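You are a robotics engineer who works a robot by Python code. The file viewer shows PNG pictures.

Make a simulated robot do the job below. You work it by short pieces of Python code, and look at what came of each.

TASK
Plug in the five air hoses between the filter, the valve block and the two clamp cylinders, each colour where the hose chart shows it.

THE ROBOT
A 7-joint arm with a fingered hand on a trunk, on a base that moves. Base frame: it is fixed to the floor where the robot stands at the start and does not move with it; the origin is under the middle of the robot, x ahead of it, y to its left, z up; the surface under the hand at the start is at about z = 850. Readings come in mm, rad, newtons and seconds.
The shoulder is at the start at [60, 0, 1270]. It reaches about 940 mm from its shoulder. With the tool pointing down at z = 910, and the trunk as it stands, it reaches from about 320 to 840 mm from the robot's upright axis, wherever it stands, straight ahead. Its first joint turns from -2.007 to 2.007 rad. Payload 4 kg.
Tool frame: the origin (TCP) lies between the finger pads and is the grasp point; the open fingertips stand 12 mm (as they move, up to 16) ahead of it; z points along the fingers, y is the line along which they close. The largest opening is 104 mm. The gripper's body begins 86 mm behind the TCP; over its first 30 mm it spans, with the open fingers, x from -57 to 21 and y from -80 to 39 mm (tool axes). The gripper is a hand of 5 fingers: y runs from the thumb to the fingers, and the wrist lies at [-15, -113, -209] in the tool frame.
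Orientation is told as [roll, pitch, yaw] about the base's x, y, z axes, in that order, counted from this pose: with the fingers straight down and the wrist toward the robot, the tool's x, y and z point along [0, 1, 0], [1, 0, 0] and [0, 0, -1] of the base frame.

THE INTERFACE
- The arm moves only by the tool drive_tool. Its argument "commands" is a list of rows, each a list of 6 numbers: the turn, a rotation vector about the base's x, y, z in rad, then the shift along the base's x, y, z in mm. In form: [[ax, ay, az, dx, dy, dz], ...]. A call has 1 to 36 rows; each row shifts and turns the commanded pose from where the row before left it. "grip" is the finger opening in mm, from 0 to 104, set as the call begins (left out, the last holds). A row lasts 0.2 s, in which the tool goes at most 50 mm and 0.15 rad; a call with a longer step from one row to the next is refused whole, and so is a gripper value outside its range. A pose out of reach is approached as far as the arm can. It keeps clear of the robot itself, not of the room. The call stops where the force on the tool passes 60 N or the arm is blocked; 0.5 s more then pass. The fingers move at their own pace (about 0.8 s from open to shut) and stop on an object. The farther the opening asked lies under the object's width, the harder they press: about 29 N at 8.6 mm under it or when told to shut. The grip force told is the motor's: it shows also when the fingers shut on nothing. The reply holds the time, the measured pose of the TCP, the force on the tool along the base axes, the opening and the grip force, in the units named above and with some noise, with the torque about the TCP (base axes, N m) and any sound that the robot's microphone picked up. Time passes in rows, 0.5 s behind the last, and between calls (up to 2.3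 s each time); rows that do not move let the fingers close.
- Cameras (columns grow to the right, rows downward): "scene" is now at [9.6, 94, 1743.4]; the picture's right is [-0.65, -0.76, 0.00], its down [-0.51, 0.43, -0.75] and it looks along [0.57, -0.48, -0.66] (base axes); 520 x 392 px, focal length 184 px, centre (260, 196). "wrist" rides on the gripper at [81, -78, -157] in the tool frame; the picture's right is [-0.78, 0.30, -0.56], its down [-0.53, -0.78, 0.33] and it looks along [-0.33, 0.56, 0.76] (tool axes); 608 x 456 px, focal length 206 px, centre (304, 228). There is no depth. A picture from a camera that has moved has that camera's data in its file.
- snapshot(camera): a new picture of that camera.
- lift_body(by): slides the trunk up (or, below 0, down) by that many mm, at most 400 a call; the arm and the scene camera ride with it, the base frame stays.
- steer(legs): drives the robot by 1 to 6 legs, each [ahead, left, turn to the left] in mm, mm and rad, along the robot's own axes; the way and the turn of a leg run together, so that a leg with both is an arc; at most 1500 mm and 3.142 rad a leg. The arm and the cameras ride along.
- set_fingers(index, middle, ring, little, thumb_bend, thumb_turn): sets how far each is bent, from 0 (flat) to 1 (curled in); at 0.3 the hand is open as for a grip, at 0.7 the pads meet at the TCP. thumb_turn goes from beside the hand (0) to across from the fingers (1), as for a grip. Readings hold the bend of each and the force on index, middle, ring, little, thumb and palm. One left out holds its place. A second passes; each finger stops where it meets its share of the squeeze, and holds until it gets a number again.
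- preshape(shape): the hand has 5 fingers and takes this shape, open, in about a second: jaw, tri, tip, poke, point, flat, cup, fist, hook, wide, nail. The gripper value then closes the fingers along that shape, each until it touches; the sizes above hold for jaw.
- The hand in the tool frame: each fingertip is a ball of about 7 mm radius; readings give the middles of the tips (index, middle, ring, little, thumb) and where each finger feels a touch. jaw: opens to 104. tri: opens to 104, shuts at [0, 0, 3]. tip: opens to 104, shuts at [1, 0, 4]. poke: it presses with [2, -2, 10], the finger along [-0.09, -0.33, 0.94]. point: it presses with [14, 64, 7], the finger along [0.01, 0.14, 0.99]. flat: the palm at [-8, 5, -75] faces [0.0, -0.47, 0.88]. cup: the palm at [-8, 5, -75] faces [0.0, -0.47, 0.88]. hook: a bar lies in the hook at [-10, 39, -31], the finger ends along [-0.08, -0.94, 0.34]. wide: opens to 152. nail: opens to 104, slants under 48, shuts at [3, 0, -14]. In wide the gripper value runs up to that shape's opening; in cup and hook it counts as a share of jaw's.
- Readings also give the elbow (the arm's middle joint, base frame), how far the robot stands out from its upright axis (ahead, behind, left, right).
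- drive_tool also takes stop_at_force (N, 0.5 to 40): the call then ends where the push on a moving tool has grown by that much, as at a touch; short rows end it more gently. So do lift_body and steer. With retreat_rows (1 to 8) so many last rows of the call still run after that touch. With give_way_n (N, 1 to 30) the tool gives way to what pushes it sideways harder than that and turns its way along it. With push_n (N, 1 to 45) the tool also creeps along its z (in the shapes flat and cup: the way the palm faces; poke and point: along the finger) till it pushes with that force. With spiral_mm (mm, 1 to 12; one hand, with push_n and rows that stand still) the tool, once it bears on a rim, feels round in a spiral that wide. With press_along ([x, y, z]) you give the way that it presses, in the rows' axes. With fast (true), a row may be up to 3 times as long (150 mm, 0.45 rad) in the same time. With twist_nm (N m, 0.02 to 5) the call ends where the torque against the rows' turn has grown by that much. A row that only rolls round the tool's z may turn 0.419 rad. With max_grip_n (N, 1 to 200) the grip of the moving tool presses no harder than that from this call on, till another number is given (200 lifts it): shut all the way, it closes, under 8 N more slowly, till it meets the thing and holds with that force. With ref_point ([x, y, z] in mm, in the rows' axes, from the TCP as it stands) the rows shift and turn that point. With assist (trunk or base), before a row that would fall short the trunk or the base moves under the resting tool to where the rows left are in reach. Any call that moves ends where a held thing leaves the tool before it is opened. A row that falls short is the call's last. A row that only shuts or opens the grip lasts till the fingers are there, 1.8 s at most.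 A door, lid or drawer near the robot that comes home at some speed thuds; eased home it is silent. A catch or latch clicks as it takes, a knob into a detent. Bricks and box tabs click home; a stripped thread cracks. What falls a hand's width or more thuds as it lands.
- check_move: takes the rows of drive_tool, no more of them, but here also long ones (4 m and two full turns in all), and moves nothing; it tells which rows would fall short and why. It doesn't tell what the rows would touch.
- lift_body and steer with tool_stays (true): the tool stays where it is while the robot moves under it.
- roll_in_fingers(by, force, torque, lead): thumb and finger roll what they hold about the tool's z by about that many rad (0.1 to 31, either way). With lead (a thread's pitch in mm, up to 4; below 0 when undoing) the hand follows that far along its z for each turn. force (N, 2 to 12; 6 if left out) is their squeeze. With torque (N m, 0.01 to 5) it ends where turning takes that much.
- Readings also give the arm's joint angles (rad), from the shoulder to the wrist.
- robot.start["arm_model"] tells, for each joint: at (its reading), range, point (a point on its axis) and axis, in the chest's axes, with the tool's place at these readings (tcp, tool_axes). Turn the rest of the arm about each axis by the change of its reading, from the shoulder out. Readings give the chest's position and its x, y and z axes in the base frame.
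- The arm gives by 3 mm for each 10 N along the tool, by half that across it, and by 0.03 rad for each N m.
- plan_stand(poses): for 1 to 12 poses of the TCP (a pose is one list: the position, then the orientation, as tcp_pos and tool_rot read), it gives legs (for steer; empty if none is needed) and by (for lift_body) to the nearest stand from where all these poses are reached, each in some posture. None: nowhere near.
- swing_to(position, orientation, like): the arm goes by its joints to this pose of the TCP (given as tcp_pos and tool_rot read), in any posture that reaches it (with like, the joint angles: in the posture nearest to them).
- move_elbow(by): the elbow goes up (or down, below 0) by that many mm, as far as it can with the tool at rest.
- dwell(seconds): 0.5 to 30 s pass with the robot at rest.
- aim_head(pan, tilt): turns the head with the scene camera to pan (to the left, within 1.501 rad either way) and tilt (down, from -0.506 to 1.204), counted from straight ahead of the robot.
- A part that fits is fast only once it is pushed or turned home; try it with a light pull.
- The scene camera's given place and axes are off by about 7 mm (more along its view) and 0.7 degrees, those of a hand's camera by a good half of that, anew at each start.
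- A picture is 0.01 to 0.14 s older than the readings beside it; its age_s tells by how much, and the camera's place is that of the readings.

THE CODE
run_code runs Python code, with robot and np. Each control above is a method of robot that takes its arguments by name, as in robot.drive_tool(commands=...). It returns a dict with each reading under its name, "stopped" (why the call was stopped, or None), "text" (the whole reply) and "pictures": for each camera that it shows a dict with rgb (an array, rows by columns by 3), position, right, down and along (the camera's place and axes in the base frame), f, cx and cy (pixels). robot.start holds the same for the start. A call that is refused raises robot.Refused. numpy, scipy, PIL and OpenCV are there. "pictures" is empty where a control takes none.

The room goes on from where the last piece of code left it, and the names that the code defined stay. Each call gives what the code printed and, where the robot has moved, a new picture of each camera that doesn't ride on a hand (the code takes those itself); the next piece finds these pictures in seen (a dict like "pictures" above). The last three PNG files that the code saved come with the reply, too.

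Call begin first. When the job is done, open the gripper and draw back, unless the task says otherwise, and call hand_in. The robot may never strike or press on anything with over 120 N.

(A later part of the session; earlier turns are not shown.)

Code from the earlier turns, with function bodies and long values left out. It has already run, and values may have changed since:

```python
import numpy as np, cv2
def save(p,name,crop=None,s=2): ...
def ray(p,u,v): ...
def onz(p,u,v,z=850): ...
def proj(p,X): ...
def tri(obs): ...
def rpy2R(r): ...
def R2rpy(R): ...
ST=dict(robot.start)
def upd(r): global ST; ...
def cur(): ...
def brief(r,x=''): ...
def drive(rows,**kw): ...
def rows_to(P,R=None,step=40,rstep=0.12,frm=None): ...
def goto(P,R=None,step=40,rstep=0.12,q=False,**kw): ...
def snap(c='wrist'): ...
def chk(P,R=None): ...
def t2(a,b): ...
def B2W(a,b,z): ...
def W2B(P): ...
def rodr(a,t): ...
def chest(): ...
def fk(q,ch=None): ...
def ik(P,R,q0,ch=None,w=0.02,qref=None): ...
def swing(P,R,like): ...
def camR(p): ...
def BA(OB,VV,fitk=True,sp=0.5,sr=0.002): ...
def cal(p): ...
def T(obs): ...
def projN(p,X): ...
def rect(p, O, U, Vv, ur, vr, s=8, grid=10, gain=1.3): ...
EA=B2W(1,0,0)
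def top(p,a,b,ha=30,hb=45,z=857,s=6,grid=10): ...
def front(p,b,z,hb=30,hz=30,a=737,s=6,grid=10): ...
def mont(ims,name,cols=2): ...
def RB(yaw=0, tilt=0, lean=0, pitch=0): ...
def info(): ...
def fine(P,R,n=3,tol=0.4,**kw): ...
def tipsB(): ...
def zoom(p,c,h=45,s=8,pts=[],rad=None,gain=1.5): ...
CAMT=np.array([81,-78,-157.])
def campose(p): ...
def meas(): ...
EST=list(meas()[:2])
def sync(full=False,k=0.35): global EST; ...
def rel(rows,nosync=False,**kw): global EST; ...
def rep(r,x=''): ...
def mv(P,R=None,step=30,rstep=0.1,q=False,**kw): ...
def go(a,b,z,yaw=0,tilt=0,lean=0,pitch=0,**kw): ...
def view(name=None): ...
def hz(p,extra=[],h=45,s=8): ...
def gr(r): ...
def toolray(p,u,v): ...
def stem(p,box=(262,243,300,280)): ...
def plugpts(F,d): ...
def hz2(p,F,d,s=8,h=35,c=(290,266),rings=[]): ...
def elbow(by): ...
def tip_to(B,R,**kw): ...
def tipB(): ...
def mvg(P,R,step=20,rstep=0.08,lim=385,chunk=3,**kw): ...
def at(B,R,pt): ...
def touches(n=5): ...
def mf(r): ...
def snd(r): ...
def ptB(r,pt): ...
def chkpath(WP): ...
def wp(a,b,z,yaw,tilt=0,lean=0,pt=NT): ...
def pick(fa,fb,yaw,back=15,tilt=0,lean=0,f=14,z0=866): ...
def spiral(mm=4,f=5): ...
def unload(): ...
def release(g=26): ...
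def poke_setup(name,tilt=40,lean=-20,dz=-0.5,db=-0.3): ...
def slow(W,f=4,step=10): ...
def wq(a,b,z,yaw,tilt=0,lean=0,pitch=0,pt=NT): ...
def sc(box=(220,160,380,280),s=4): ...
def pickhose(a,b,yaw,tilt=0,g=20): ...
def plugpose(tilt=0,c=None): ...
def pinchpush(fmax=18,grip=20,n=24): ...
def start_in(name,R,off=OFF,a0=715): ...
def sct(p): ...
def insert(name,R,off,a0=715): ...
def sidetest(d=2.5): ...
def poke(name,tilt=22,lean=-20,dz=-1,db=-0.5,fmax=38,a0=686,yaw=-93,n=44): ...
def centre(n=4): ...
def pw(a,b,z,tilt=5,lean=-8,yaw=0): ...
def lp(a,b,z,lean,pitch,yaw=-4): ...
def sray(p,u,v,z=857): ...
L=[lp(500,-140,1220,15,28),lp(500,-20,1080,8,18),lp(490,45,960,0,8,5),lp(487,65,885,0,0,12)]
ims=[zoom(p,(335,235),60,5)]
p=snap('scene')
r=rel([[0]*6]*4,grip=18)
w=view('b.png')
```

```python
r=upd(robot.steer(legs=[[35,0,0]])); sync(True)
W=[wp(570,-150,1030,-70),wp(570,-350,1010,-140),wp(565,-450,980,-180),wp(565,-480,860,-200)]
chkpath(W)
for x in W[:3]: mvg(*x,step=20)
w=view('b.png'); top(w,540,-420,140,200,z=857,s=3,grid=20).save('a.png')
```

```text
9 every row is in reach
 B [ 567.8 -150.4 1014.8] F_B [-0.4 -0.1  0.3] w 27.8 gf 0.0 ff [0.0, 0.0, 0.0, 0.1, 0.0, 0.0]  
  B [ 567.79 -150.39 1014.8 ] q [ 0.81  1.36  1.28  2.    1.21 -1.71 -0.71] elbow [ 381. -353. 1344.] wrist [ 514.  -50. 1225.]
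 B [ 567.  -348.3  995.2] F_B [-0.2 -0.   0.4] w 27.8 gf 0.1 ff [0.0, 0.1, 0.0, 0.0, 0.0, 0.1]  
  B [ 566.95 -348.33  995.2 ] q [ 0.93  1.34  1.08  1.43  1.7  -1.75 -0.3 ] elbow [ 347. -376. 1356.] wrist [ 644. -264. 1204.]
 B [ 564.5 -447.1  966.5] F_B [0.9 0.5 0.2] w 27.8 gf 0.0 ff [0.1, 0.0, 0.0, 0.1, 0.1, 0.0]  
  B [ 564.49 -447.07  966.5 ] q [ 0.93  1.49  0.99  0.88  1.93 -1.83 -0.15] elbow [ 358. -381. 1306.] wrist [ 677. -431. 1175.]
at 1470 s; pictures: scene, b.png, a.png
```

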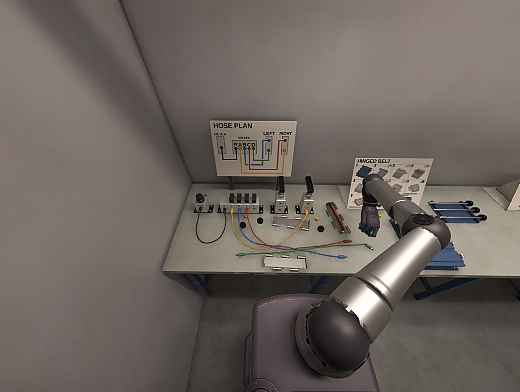

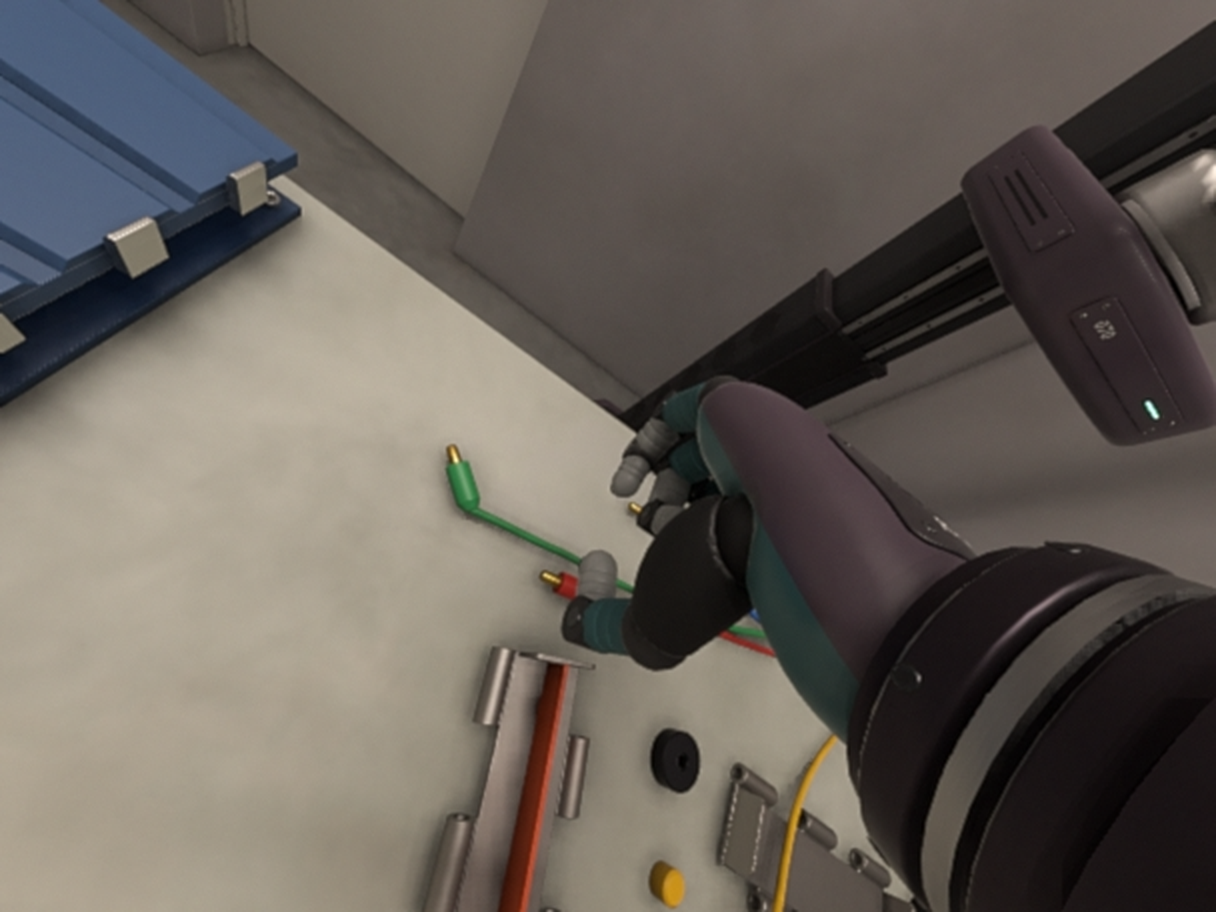

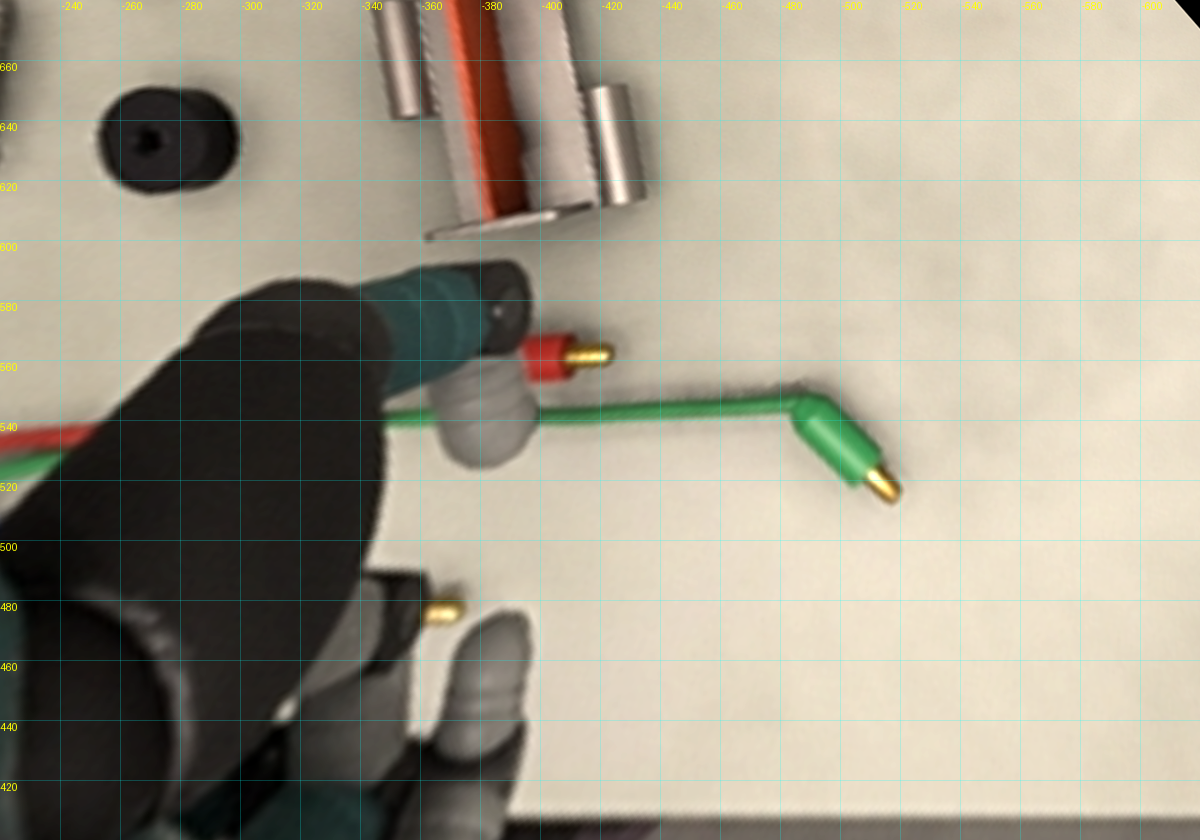

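```python
mvg(*wp(535,-350,1000,-180),step=20)
r=upd(robot.steer(legs=[[0,-150,0]])); sync(True); print(r['stopped'],W2B([*ST['robot x, y, heading'][:2],0]))
W=[wp(535,-497,950,-205),wp(535,-497,897,-225),wp(535,-497,857,-225)]
chkpath(W)
for x in W[:2]: mvg(*x,step=15)
w=view('b.png'); top(w,530,-500,35,45,z=858.7,s=10,grid=5).save('a.png')
```

```text
B [ 535.8 -346.7  986.2] F_B [-0.5 -0.4  0. ] w 27.8 gf 0.1 ff [0.0, 0.0, 0.0, 0.0, 0.0, 0.0]  
  B [ 535.75 -346.74  986.2 ] q [ 0.99  1.38  1.05  1.29  2.04 -1.78  0.17] elbow [ 334. -389. 1340.] wrist [ 648. -332. 1195.]
None [  84.45 -254.85    0.  ]
3 every row is in reach
 B [ 535.4 -491.5  934.9] F_B [-0.8 -0.3  0.4] w 27.8 gf 0.1 ff [0.0, 0.1, 0.0, 0.0, 0.0, 0.0]  
  B [ 535.44 -491.52  934.9 ] q [ 1.01  1.5   1.03  1.17  2.17 -1.69  0.46] elbow [ 331. -547. 1302.] wrist [ 646. -525. 1146.]
 B [ 538.3 -494.3  882.8] F_B [ 0.4 -0.   0. ] w 27.8 gf 0.1 ff [0.1, 0.0, 0.0, 0.0, 0.0, 0.0]  
  B [ 538.28 -494.3   882.8 ] q [ 1.05  1.61  1.02  1.07  2.25 -1.57  0.65] elbow [ 318. -556. 1263.] wrist [ 628. -563. 1093.]
at 1480 s; pictures: scene, b.png, a.png
```

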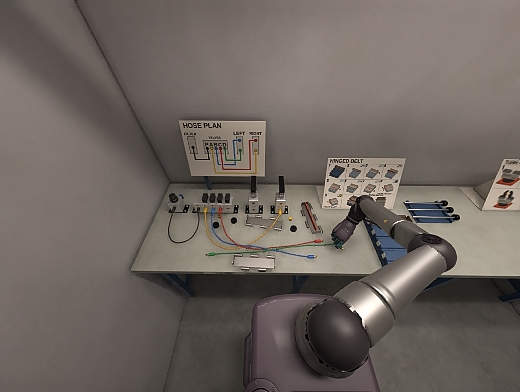

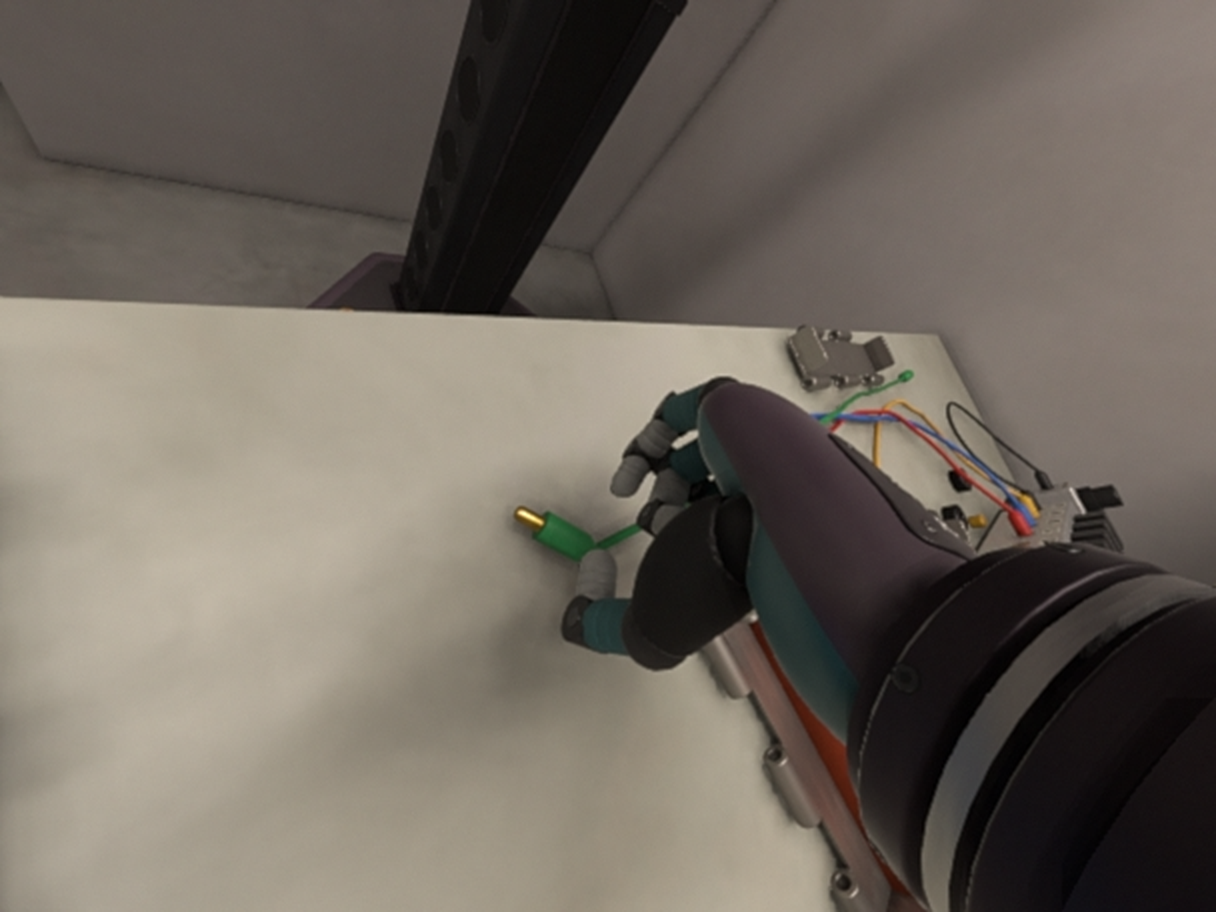

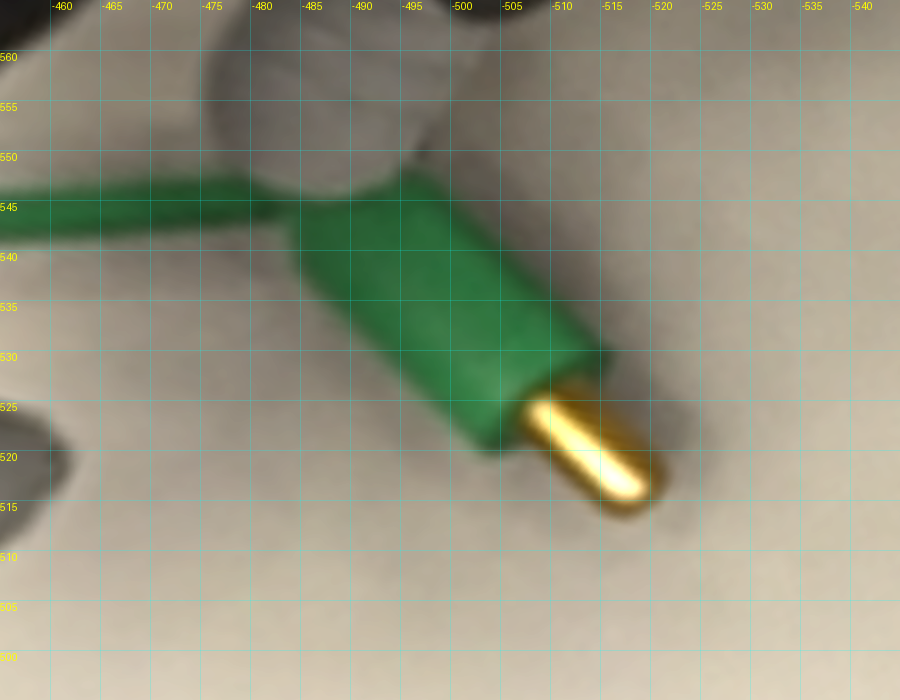

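```python
pick(524.8,-509.8,-224,back=16.5)
```

```text
B [ 537.8 -494.3  850.7] F_B [0.3 0.1 0.7] w 27.8 gf 0.1 ff [0.0, 0.1, 0.1, 0.0, 0.0, 0.0]  
 B [ 536.5 -494.4  843.2] F_B [-0.  -0.3  1. ] w 28.0 gf 0.1 ff [0.8, 0.1, 0.0, 0.0, 0.0, 0.1] STOP: stopped in row 11: the force on the tool changed by as much as was asked; the commanded pose now lies on the row's line, as far along as the tool got 
[[ 519.79 -481.27  857.32]
 [ 551.37 -512.34  857.88]]
1487.2 w 11.0 gf 4.4 ff [7.4, 0.0, 5.1] tips [[5.0, 11.6, -13.7], [-7.6, -3.3, -56.1], [3.5, -15.2, -15.2]] touch [[5.4, 10.1, -10.8], None, None, None, [3.0, -8.8, -14.5]]
1488.5 w 10.9 gf 4.8 ff [4.5, 0.1, 4.4] tips [[3.7, 12.3, -12.8], [-8.6, -3.4, -56.7], [3.0, -13.4, -14.9]] touch [[4.2, 6.9, -12.6], None, None, None, [2.6, -9.4, -15.5]]
1489.3 w 10.3 gf 13.7 ff [13.1, 0.0, 12.9] tips [[2.7, 11.2, -13.6], [-9.5, -3.2, -57.6], [3.4, -13.6, -16.6]] touch [[3.1, 6.5, -13.8], None, None, None, [3.4, -9.0, -16.4]]
stem (array([285.01, 248.85]), np.float64(141.4375))
at 1490 s; pictures: scene, a.png
```

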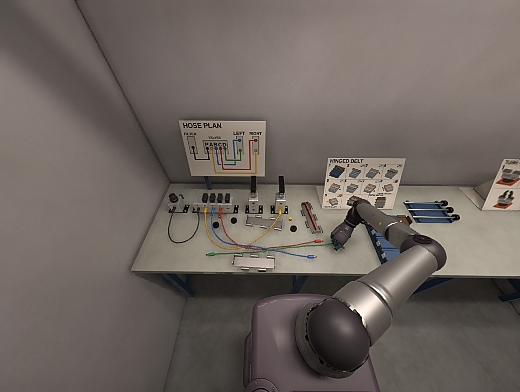

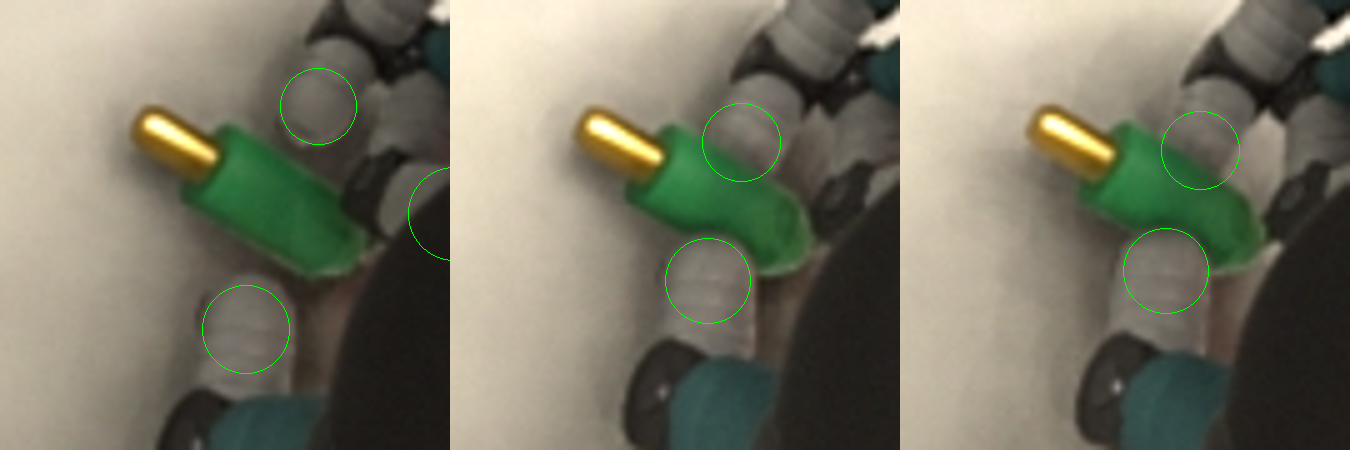

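```python
mvg(*wp(540,-490,910,-215),step=10)
mvg(*wp(575,-450,990,-170),step=12); gr(ST)
mvg(*wp(595,-380,1020,-140),step=12); gr(ST)
r=upd(robot.steer(legs=[[0,170,0]])); sync(True); print(r['stopped'],W2B([*ST['robot x, y, heading'][:2],0])); info(); gr(ST)
w=view('b.png'); hz(w,s=6).save('a.png')
```

```text
B [ 540.1 -484.6  895.6] F_B [ 0.6 -0.2 -0.6] w 10.3 gf 13.8 ff [13.1, 0.1, 0.1, 0.0, 13.0, 0.0]  
  B [ 540.12 -484.61  895.6 ] q [ 1.    1.58  1.01  1.1   2.21 -1.61  0.56] elbow [ 334. -551. 1274.] wrist [ 642. -538. 1105.]
 B [ 572.6 -447.4  974. ] F_B [-0.4  0.2  1.3] w 9.9 gf 14.1 ff [13.0, 0.1, 0.1, 0.1, 13.0, 0.0]  
  B [ 572.63 -447.39  974.  ] q [ 0.83  1.4   1.03  1.25  2.01 -1.77  0.11] elbow [ 378. -506. 1335.] wrist [ 683. -414. 1184.]
1497.5 w 9.9 gf 14.1 ff [13.0, 0.1, 13.0] tips [[2.7, 11.2, -13.6], [-8.1, -3.4, -59.1], [2.5, -14.3, -15.0]] touch [[2.9, 7.3, -13.8], None, None, None, [2.6, -10.0, -15.3]]
 B [ 593.1 -378.1 1005.2] F_B [-0.3 -0.7  0.2] w 9.9 gf 14.1 ff [13.0, 0.0, 0.1, 0.0, 13.0, 0.0]  
  B [ 593.06 -378.08 1005.2 ] q [ 0.68  1.28  1.02  1.44  1.9  -1.73 -0.11] elbow [ 405. -462. 1379.] wrist [ 667. -293. 1217.]
1500.9 w 9.9 gf 14.1 ff [13.0, 0.0, 13.0] tips [[2.7, 11.2, -13.6], [-8.1, -3.4, -59.1], [2.5, -14.3, -15.0]] touch [[3.3, 7.5, -14.3], None, None, None, [2.3, -9.3, -15.2]]
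None [ 81.81 -81.56   0.  ]
  B [ 592.47 -204.36 1006.3 ] q [ 0.68  1.28  1.02  1.43  1.9  -1.73 -0.11] elbow [ 405. -293. 1378.] wrist [ 666. -121. 1217.]
1502.8 w 9.1 gf 14.3 ff [13.1, 0.1, 13.2] tips [[3.7, 11.3, -12.4], [-8.1, -3.4, -59.1], [2.5, -14.3, -15.0]] touch [[3.1, 7.0, -13.5], None, None, None, [2.4, -8.7, -14.6]]
at 1503 s; pictures: scene, b.png, a.png
```

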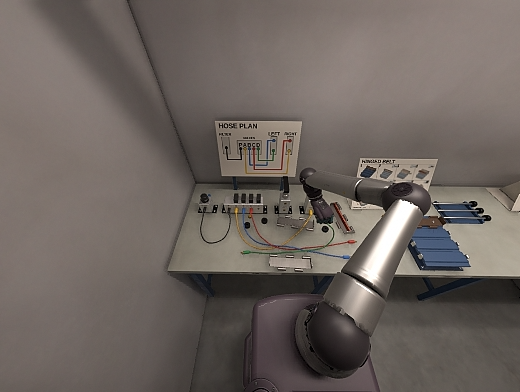

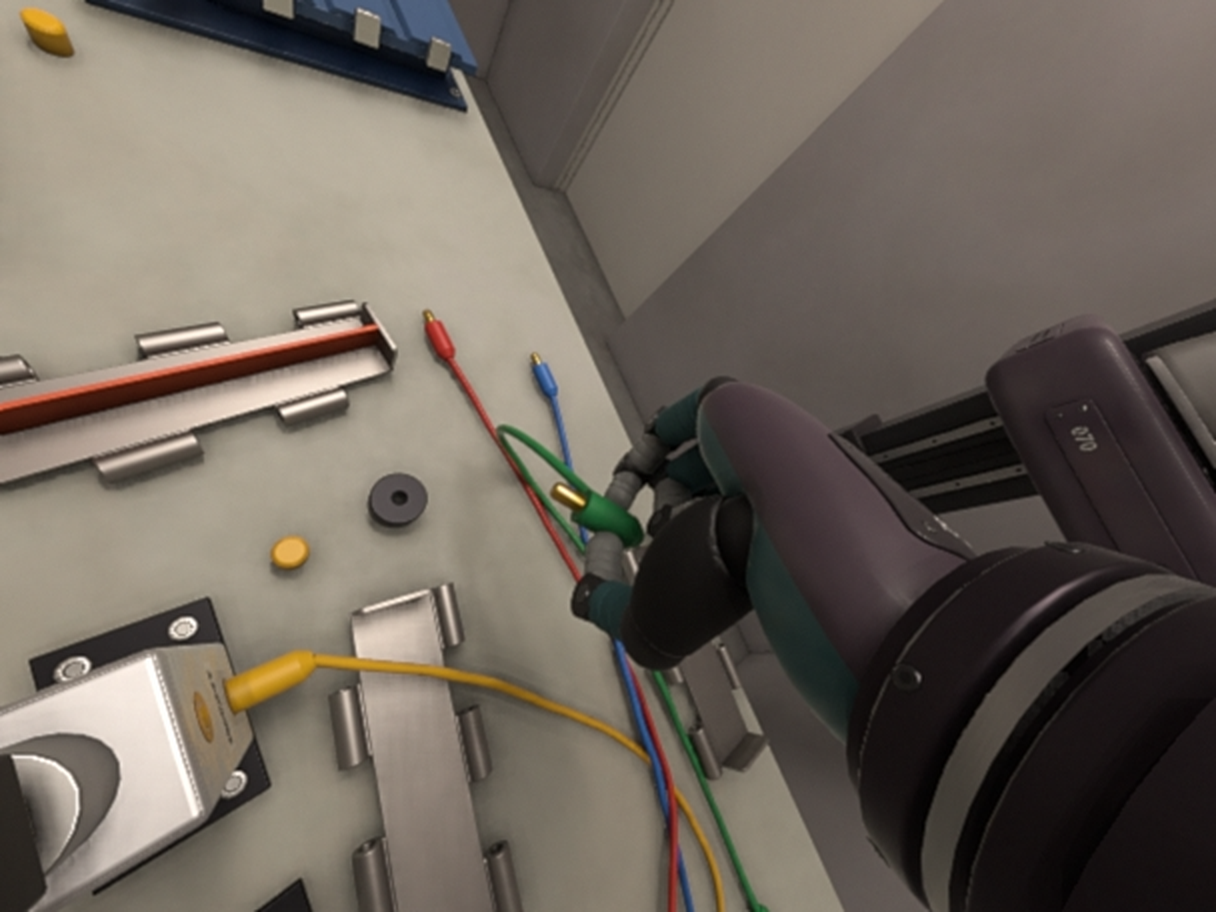

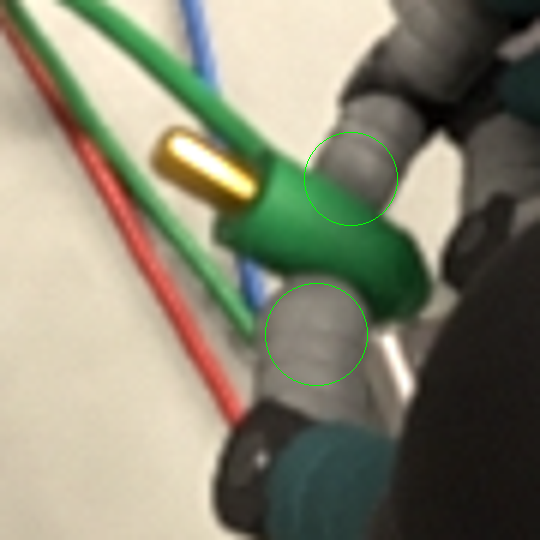

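```python
mvg(*wp(610,-110,1000,-105),step=12); gr(ST)
mvg(*wq(645,-50,950,-90,0,0,2),step=10); gr(ST)
w=view(); top(w,600,-60,150,260,z=857,s=2.5,grid=20).save('c.png')
slow(wq(680,-56,910,-90,0,0,2),f=4,step=8); info()
mid,X,ax,p=plugpose(0); tipT=X+7*ax; print(tipT,tipB())
save(p,'b.png'); hz2(p,X-7*ax,ax,s=10,h=35,c=(285,256)).save('a.png')
```

```text
B [ 604.9 -109.   985.6] F_B [ 0.2  0.4 -0.2] w 9.1 gf 13.8 ff [12.8, 0.1, 0.1, 0.0, 13.0, 0.1]  
  B [ 604.86 -109.05  985.6 ] q [ 0.48  1.28  1.    1.59  1.68 -1.63 -0.32] elbow [ 440. -238. 1375.] wrist [ 620.    4. 1196.]
1507.4 w 9.1 gf 13.8 ff [12.8, 0.1, 13.0] tips [[3.7, 11.3, -12.4], [-8.1, -3.4, -59.1], [2.5, -14.3, -15.0]] touch [[3.3, 7.2, -14.4], None, None, None, [3.4, -9.2, -15.5]]
 B [641.5 -50.4 933.5] F_B [ 0.6  0.6 -0.2] w 9.1 gf 14.6 ff [13.0, 0.0, 0.0, 0.0, 13.0, 0.0]  
  B [641.54 -50.41 933.5 ] q [ 0.32  1.39  0.95  1.49  1.5  -1.54 -0.41] elbow [ 470. -189. 1342.] wrist [ 619.   64. 1142.]
1511.2 w 9.1 gf 14.6 ff [13.0, 0.0, 13.0] tips [[3.7, 11.3, -12.4], [-8.1, -3.4, -59.1], [2.5, -14.3, -15.0]] touch [[2.8, 6.5, -15.1], None, None, None, [2.0, -9.4, -15.0]]
 B [677.2 -56.6 897. ] F_B [ 0.9  0.3 -0.2] w 9.1 gf 14.3 ff [13.0, 0.0, 0.0, 0.0, 12.9, 0.0]  
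  B [677.18 -56.58 897.  ] q [ 0.27  1.49  0.9   1.31  1.47 -1.49 -0.49] elbow [ 478. -172. 1308.] wrist [ 655.   57. 1103.]
touch [[3.0, 6.7, -13.6], [3.1, -9.0, -14.9]] stem px [283.38 248.06] X [ 27.19  -1.44 -14.27] dist 24.116691205985063 ax [ 1.   -0.01 -0.  ]
[ 34.19  -1.53 -14.27] [711.09 -55.59 911.49]
at 1516 s; pictures: scene, c.png, b.png, a.png
```

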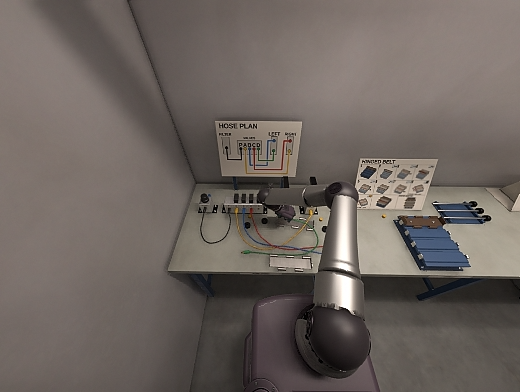

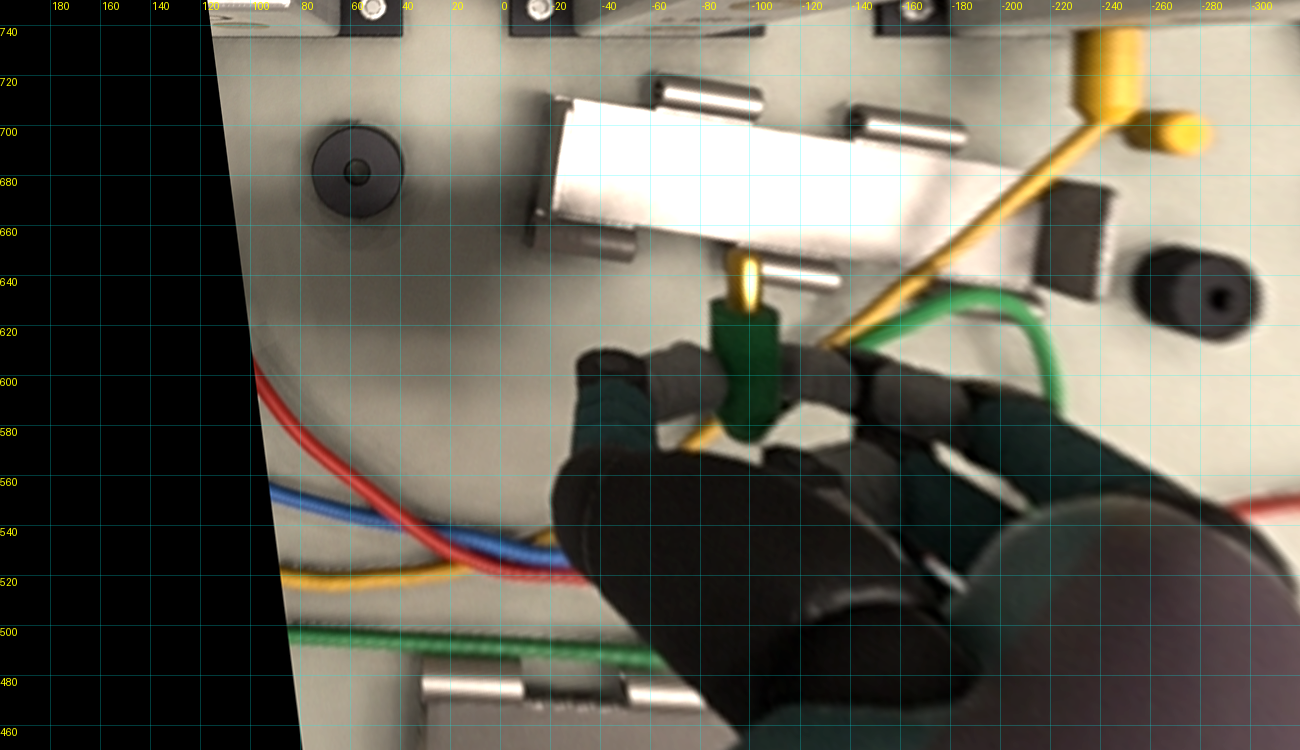

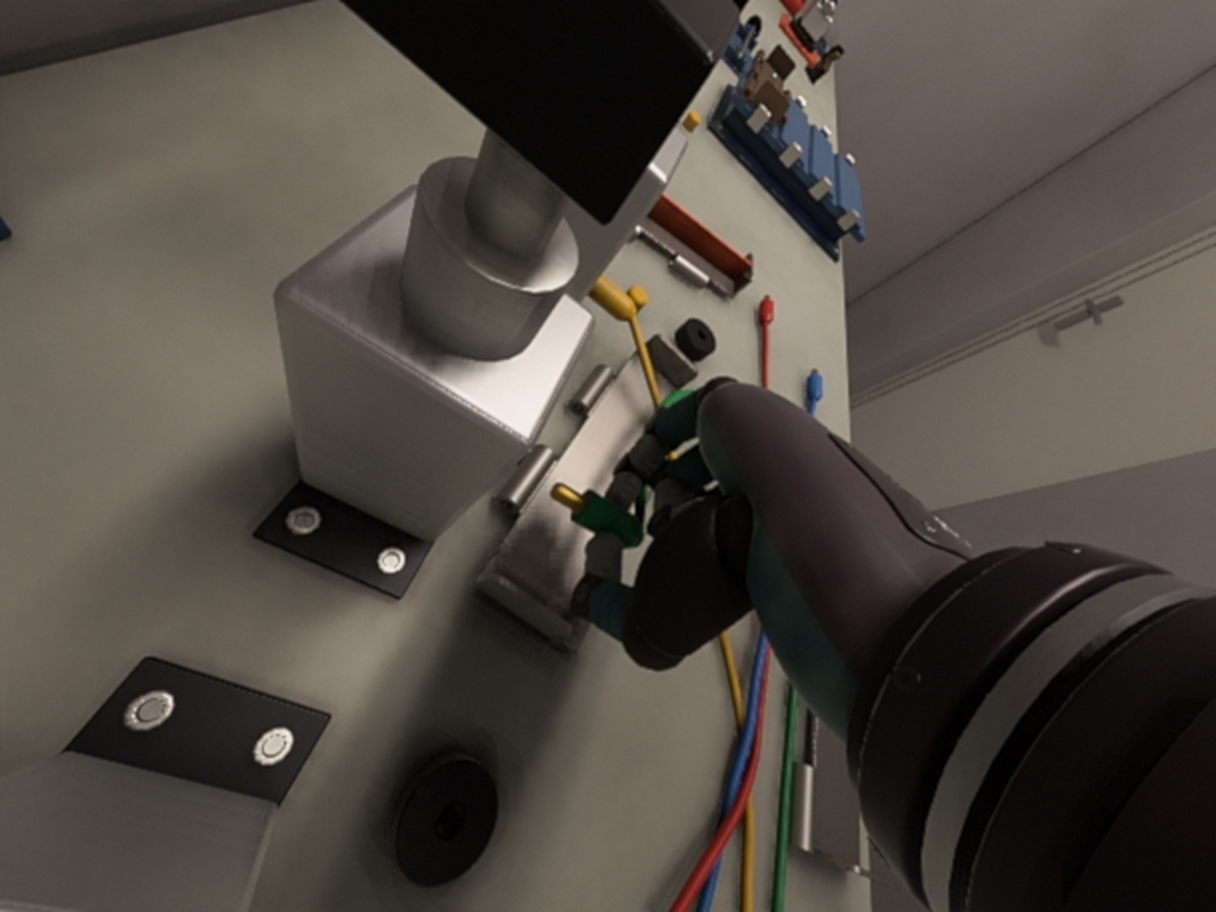

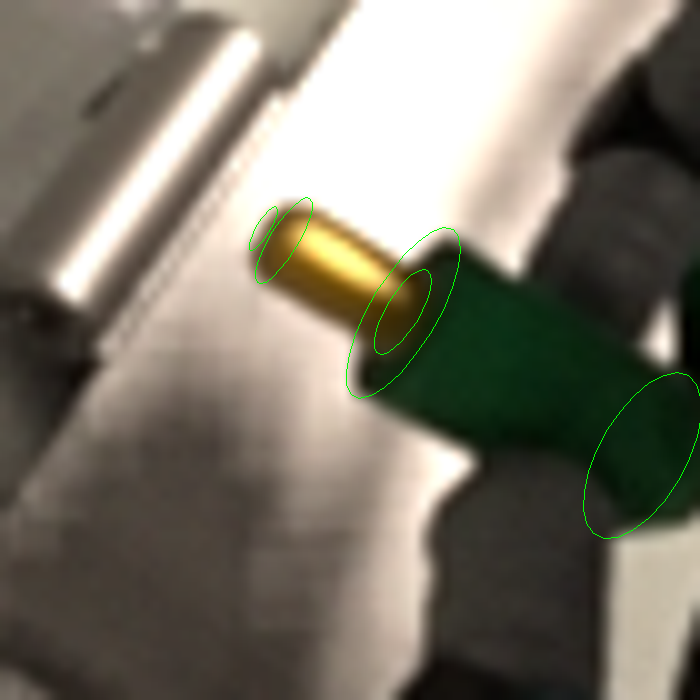

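```python
R=RB(-91,0,-8,1)
r=start_in('Ll',R,np.array([0,0.6,0.0]),a0=720); gr(r)
w=view('b.png')
```

```text
B [696.2 -54.1 873.1] F_B [-0.2 -0.1 -0.5] w 9.1 gf 14.1 ff [13.1, 0.0, 0.1, 0.0, 12.9, 0.0]  
 B [705.8 -53.6 873. ] F_B [-1.7  0.2  0.2] w 9.0 gf 14.3 ff [13.1, 0.0, 0.0, 0.0, 12.8, 0.0] STOP: stopped in row 13: the force on the tool changed by as much as was asked; the commanded pose now lies on the row's line, as far along as the tool got 
tip [739.76 -55.21 888.67] aim [736.37 -55.77 889.12]
1521.6 w 9.0 gf 14.3 ff [13.1, 0.0, 12.8] tips [[3.7, 11.3, -12.4], [-8.1, -3.4, -59.1], [1.9, -14.5, -14.8]] touch [[2.4, 7.5, -14.3], None, None, None, [2.7, -8.4, -15.1]]
at 1522 s; pictures: scene, b.png
```

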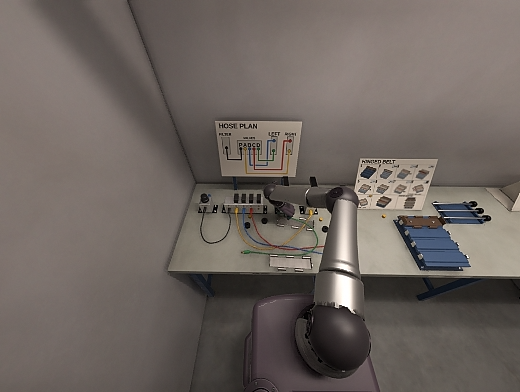

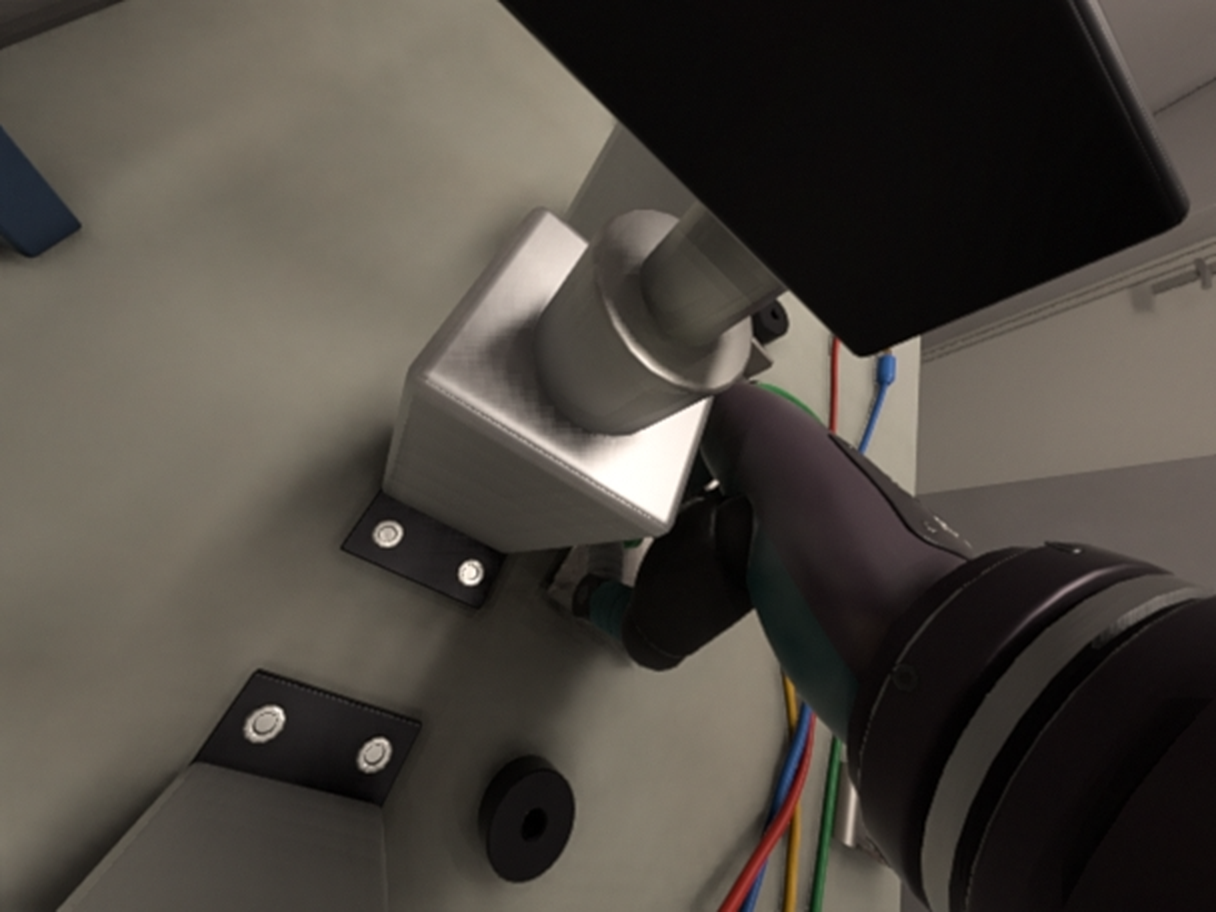

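```python
P,Rr=EST; print('cam',W2B(P+Rr@CAMT)); sidetest(2)
```

```text
cam [ 784.68   -0.28 1041.57]
b 1 F [-1.3 -1.3  0.3] T [ 0.01 -0.03 -0.04] tip [740.6 -52.9 888. ] [3.4, 6.8, -13.4] [3.4, -8.4, -15.3] 13.5 12.3
b -2 F [-0.3  0.8  0.5] T [ 0.   -0.01  0.01] tip [740.  -56.9 887.7] [3.0, 7.0, -14.1] [2.3, -9.3, -14.6] 13.2 14.5
b 1 F [-0.5 -0.   0.3] T [ 0.01 -0.05 -0.04] tip [739.  -56.9 887.6] [3.7, 6.5, -14.6] [2.3, -8.3, -14.9] 13.7 13.3
z 1 F [-2.  -0.4 -0.3] T [ 0.03  0.02 -0.03] tip [740.1 -55.9 890.1] [2.5, 6.7, -14.2] [1.6, -8.4, -15.2] 13.3 12.8
z -2 F [-1.   0.2  0.9] T [ 0.03 -0.04  0.07] tip [740.1 -56.4 887.3] [2.5, 6.6, -13.9] [2.2, -9.6, -14.2] 13.0 14.0
z 1 F [-0.8  0.7  0. ] T [-0.03 -0.06  0.03] tip [739.9 -56.1 887.6] [3.5, 7.0, -13.6] [2.3, -9.1, -14.3] 12.8 13.8
at 1528 s; pictures: scene
```

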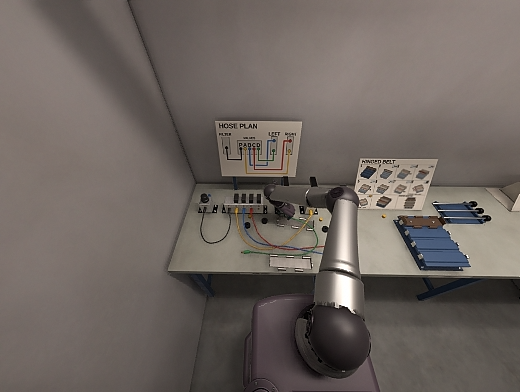

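```python
r=pinchpush(); unload(); w=view('b.png')
```

```text
0 tip [740.4 -55.7 885.9] F [-3.4  0.3  0. ] T [ 0.   -0.05  0.02] w 9.0 [17.8, 0.1, 0.0, 0.0, 18.3, 0.1] [[3.4, 6.3, -13.6], [2.2, -9.1, -15.6]] [] 
1 tip [742.3 -56.1 887.2] F [-4.5  0.4 -0. ] T [ 0.01 -0.12 -0.01] w 9.0 [18.0, 0.1, 0.0, 0.0, 18.1, 0.0] [[3.5, 7.6, -14.0], [2.8, -8.7, -15.2]] [] 
2 tip [741.2 -55.1 887.3] F [-5.9 -0.   0.1] T [-0.03 -0.07 -0.02] w 9.0 [18.2, 0.0, 0.1, 0.0, 18.3, 0.0] [[4.9, 6.7, -13.7], [3.0, -8.7, -14.9]] [] 
3 tip [743.3 -55.4 888. ] F [-4.5  0.7 -0.2] T [-0.01 -0.08 -0.02] w 9.0 [18.2, 0.0, 0.1, 0.1, 18.4, 0.1] [[4.1, 7.3, -13.9], [3.4, -8.8, -15.3]] [] 
4 tip [743.5 -55.3 887.9] F [-5.6  0.   0.2] T [ 0.01 -0.1  -0.01] w 9.0 [18.2, 0.0, 0.1, 0.0, 18.2, 0.1] [[4.0, 6.7, -13.9], [3.2, -9.0, -14.9]] [] 
5 tip [743.7 -56.7 888. ] F [-8.2 -0.7  0.3] T [ 0.03 -0.13 -0.03] w 9.0 [18.3, 0.1, 0.1, 0.1, 18.2, 0.1] [[4.3, 7.4, -14.1], [3.7, -9.6, -15.0]] [] 
6 tip [745.2 -55.9 889.9] F [-8.9 -0.6 -0.2] T [-0.02 -0.15 -0.06] w 9.2 [18.4, 0.0, 0.1, 0.1, 17.8, 0.1] [[3.2, 7.2, -14.0], [3.4, -9.2, -14.9]] [] 
7 tip [745.8 -56.  889.6] F [-11.   -0.8   0.6] T [ 0.04 -0.13 -0.02] w 9.2 [18.8, 0.0, 0.1, 0.0, 18.9, 0.0] [[3.3, 7.0, -14.3], [2.4, -8.9, -15.2]] [] 
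8 tip [745.8 -54.6 888.3] F [-12.   -0.9   1.7] T [-0.   -0.23 -0.02] w 9.2 [18.7, 0.0, 0.1, 0.1, 18.6, 0.0] [[2.9, 7.0, -13.7], [3.1, -9.6, -14.2]] [] 
9 tip [747.  -54.7 888.8] F [-14.   -0.1   0.9] T [-0.03 -0.2  -0.04] w 9.2 [18.4, 0.0, 0.1, 0.0, 18.7, 0.0] [[3.0, 7.3, -14.7], [2.8, -9.0, -15.7]] [] 
10 tip [746.9 -55.7 887.5] F [-15.4   0.1   0.7] T [-0.   -0.23 -0.01] w 8.8 [18.2, 0.0, 0.1, 0.1, 18.4, 0.1] [[2.3, 6.8, -14.0], [1.9, -8.5, -15.4]] [] 
11 tip [749.5 -55.9 889. ] F [-17.1   0.    0.8] T [-0.   -0.28 -0.03] w 8.8 [18.1, 0.1, 0.0, 0.0, 18.4, 0.0] [[2.6, 6.8, -13.9], [2.1, -9.1, -15.8]] [] 
12 tip [749.9 -56.7 889.9] F [-16.6  -0.5   1. ] T [ 0.   -0.26 -0.09] w 8.7 [18.5, 0.0, 0.0, 0.0, 19.1, 0.0] [[3.1, 6.5, -14.2], [-0.6, -7.5, -14.9]] [] 
13 tip [751.6 -56.8 889.4] F [-16.8  -0.3   0.9] T [ 0.01 -0.3  -0.08] w 8.7 [18.4, 0.1, 0.1, 0.0, 20.0, 0.0] [[3.4, 7.6, -13.5], [0.0, -7.4, -14.7]] [] 
14 tip [751.8 -57.  888.2] F [-18.6  -0.9   1.5] T [ 0.02 -0.47 -0.04] w 8.3 [18.3, 0.0, 0.0, 0.0, 21.6, 0.1] [[2.6, 7.2, -14.4], [0.4, -8.8, -14.8]] [] 
unloaded [-1.77 -0.07 -1.17] tip [749.26 -55.37 889.45]
at 1545 s; pictures: scene, b.png
```

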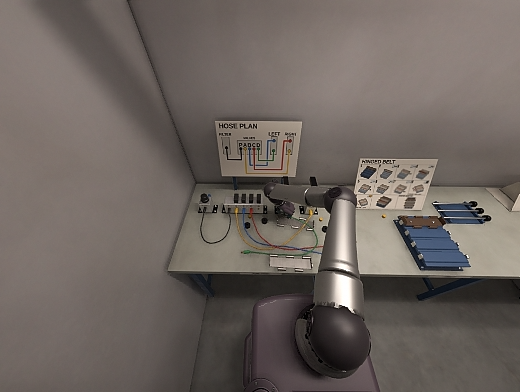

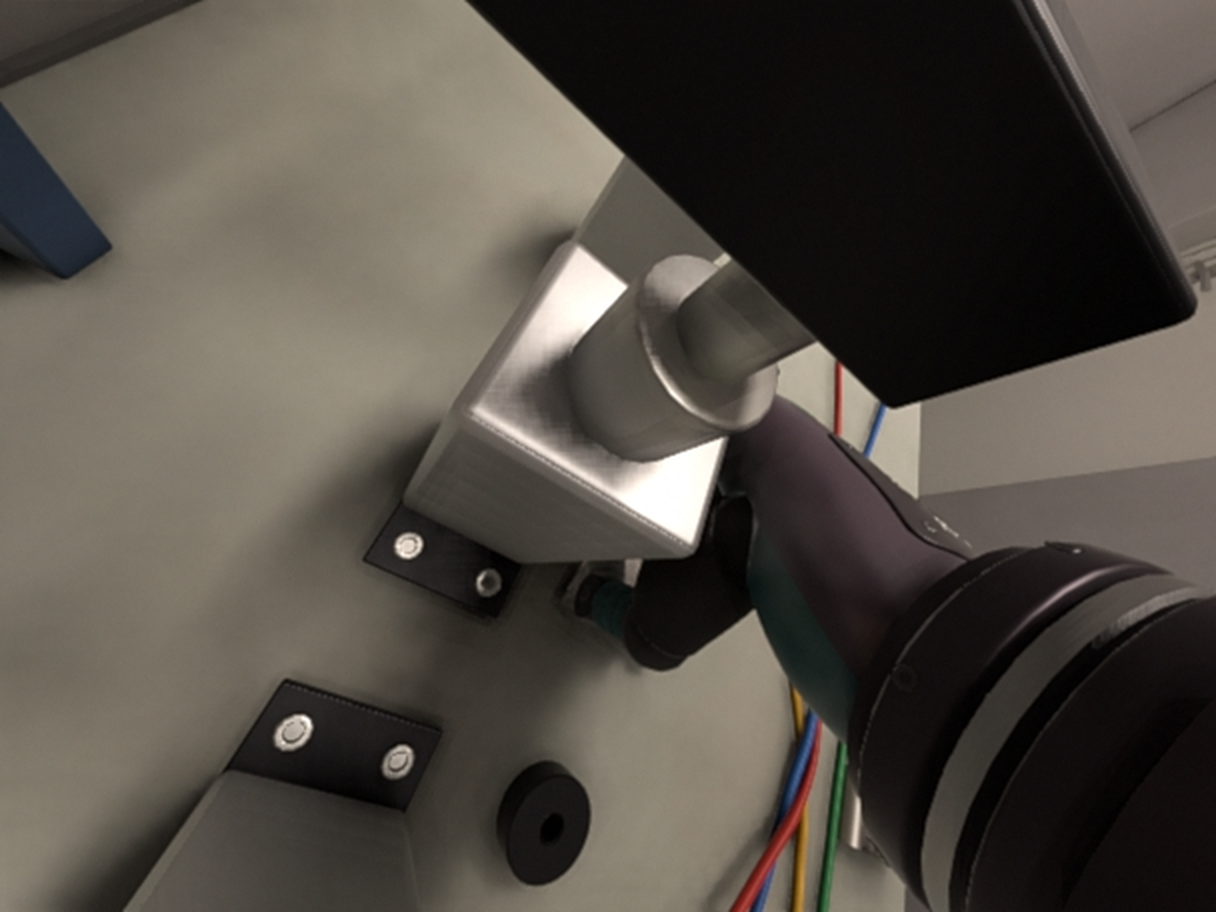

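```python
r=rel([[0]*6]*4,grip=24,nosync=True); rep(r); sync(True)
mv(EST[0]+np.array([0,0,22])-EA*6,EST[1],step=6)
mvg(*wq(660,-54,950,-90,0,-4,1),step=10)
w=poke_setup('Ll',tilt=22)
```

```text
B [715.1 -54.1 875. ] F_B [ 0.3  0.5 -0.4] w 24.7 gf 0.0 ff [0.0, 0.0, 0.1, 0.0, 0.1, 0.0]  
 B [708.5 -55.2 897.2] F_B [1.  0.1 1.8] w 24.4 gf 0.1 ff [0.0, 0.0, 0.0, 0.1, 0.1, 0.0]  
 B [656.4 -54.7 934. ] F_B [-0.1 -0.2 -1. ] w 24.4 gf 0.0 ff [0.0, 0.0, 0.0, 0.1, 0.0, 0.0]  
  B [656.45 -54.72 934.  ] q [ 0.35  1.38  0.95  1.45  1.54 -1.48 -0.5 ] elbow [ 465. -196. 1344.] wrist [ 637.   44. 1152.]
 B [675.7 -56.9 936.6] F_B [-0.8 -0.2  0.4] w 24.4 gf 0.1 ff [0.0, 0.0, 0.0, 0.1, 0.0, 0.1]  
  B [675.71 -56.89 936.6 ] q [ 0.56  1.35  0.99  1.7   1.27 -1.15 -0.12] elbow [ 434. -265. 1351.] wrist [ 584.  -14. 1154.]
 B [673.3 -58.1 906.1] F_B [-1.4  0.7 -0.6] w 0.2 gf 0.0 ff [0.1, 0.1, 0.0, 0.1, 0.0, 0.0]
at 1558 s; pictures: scene, b.png, a.png
```

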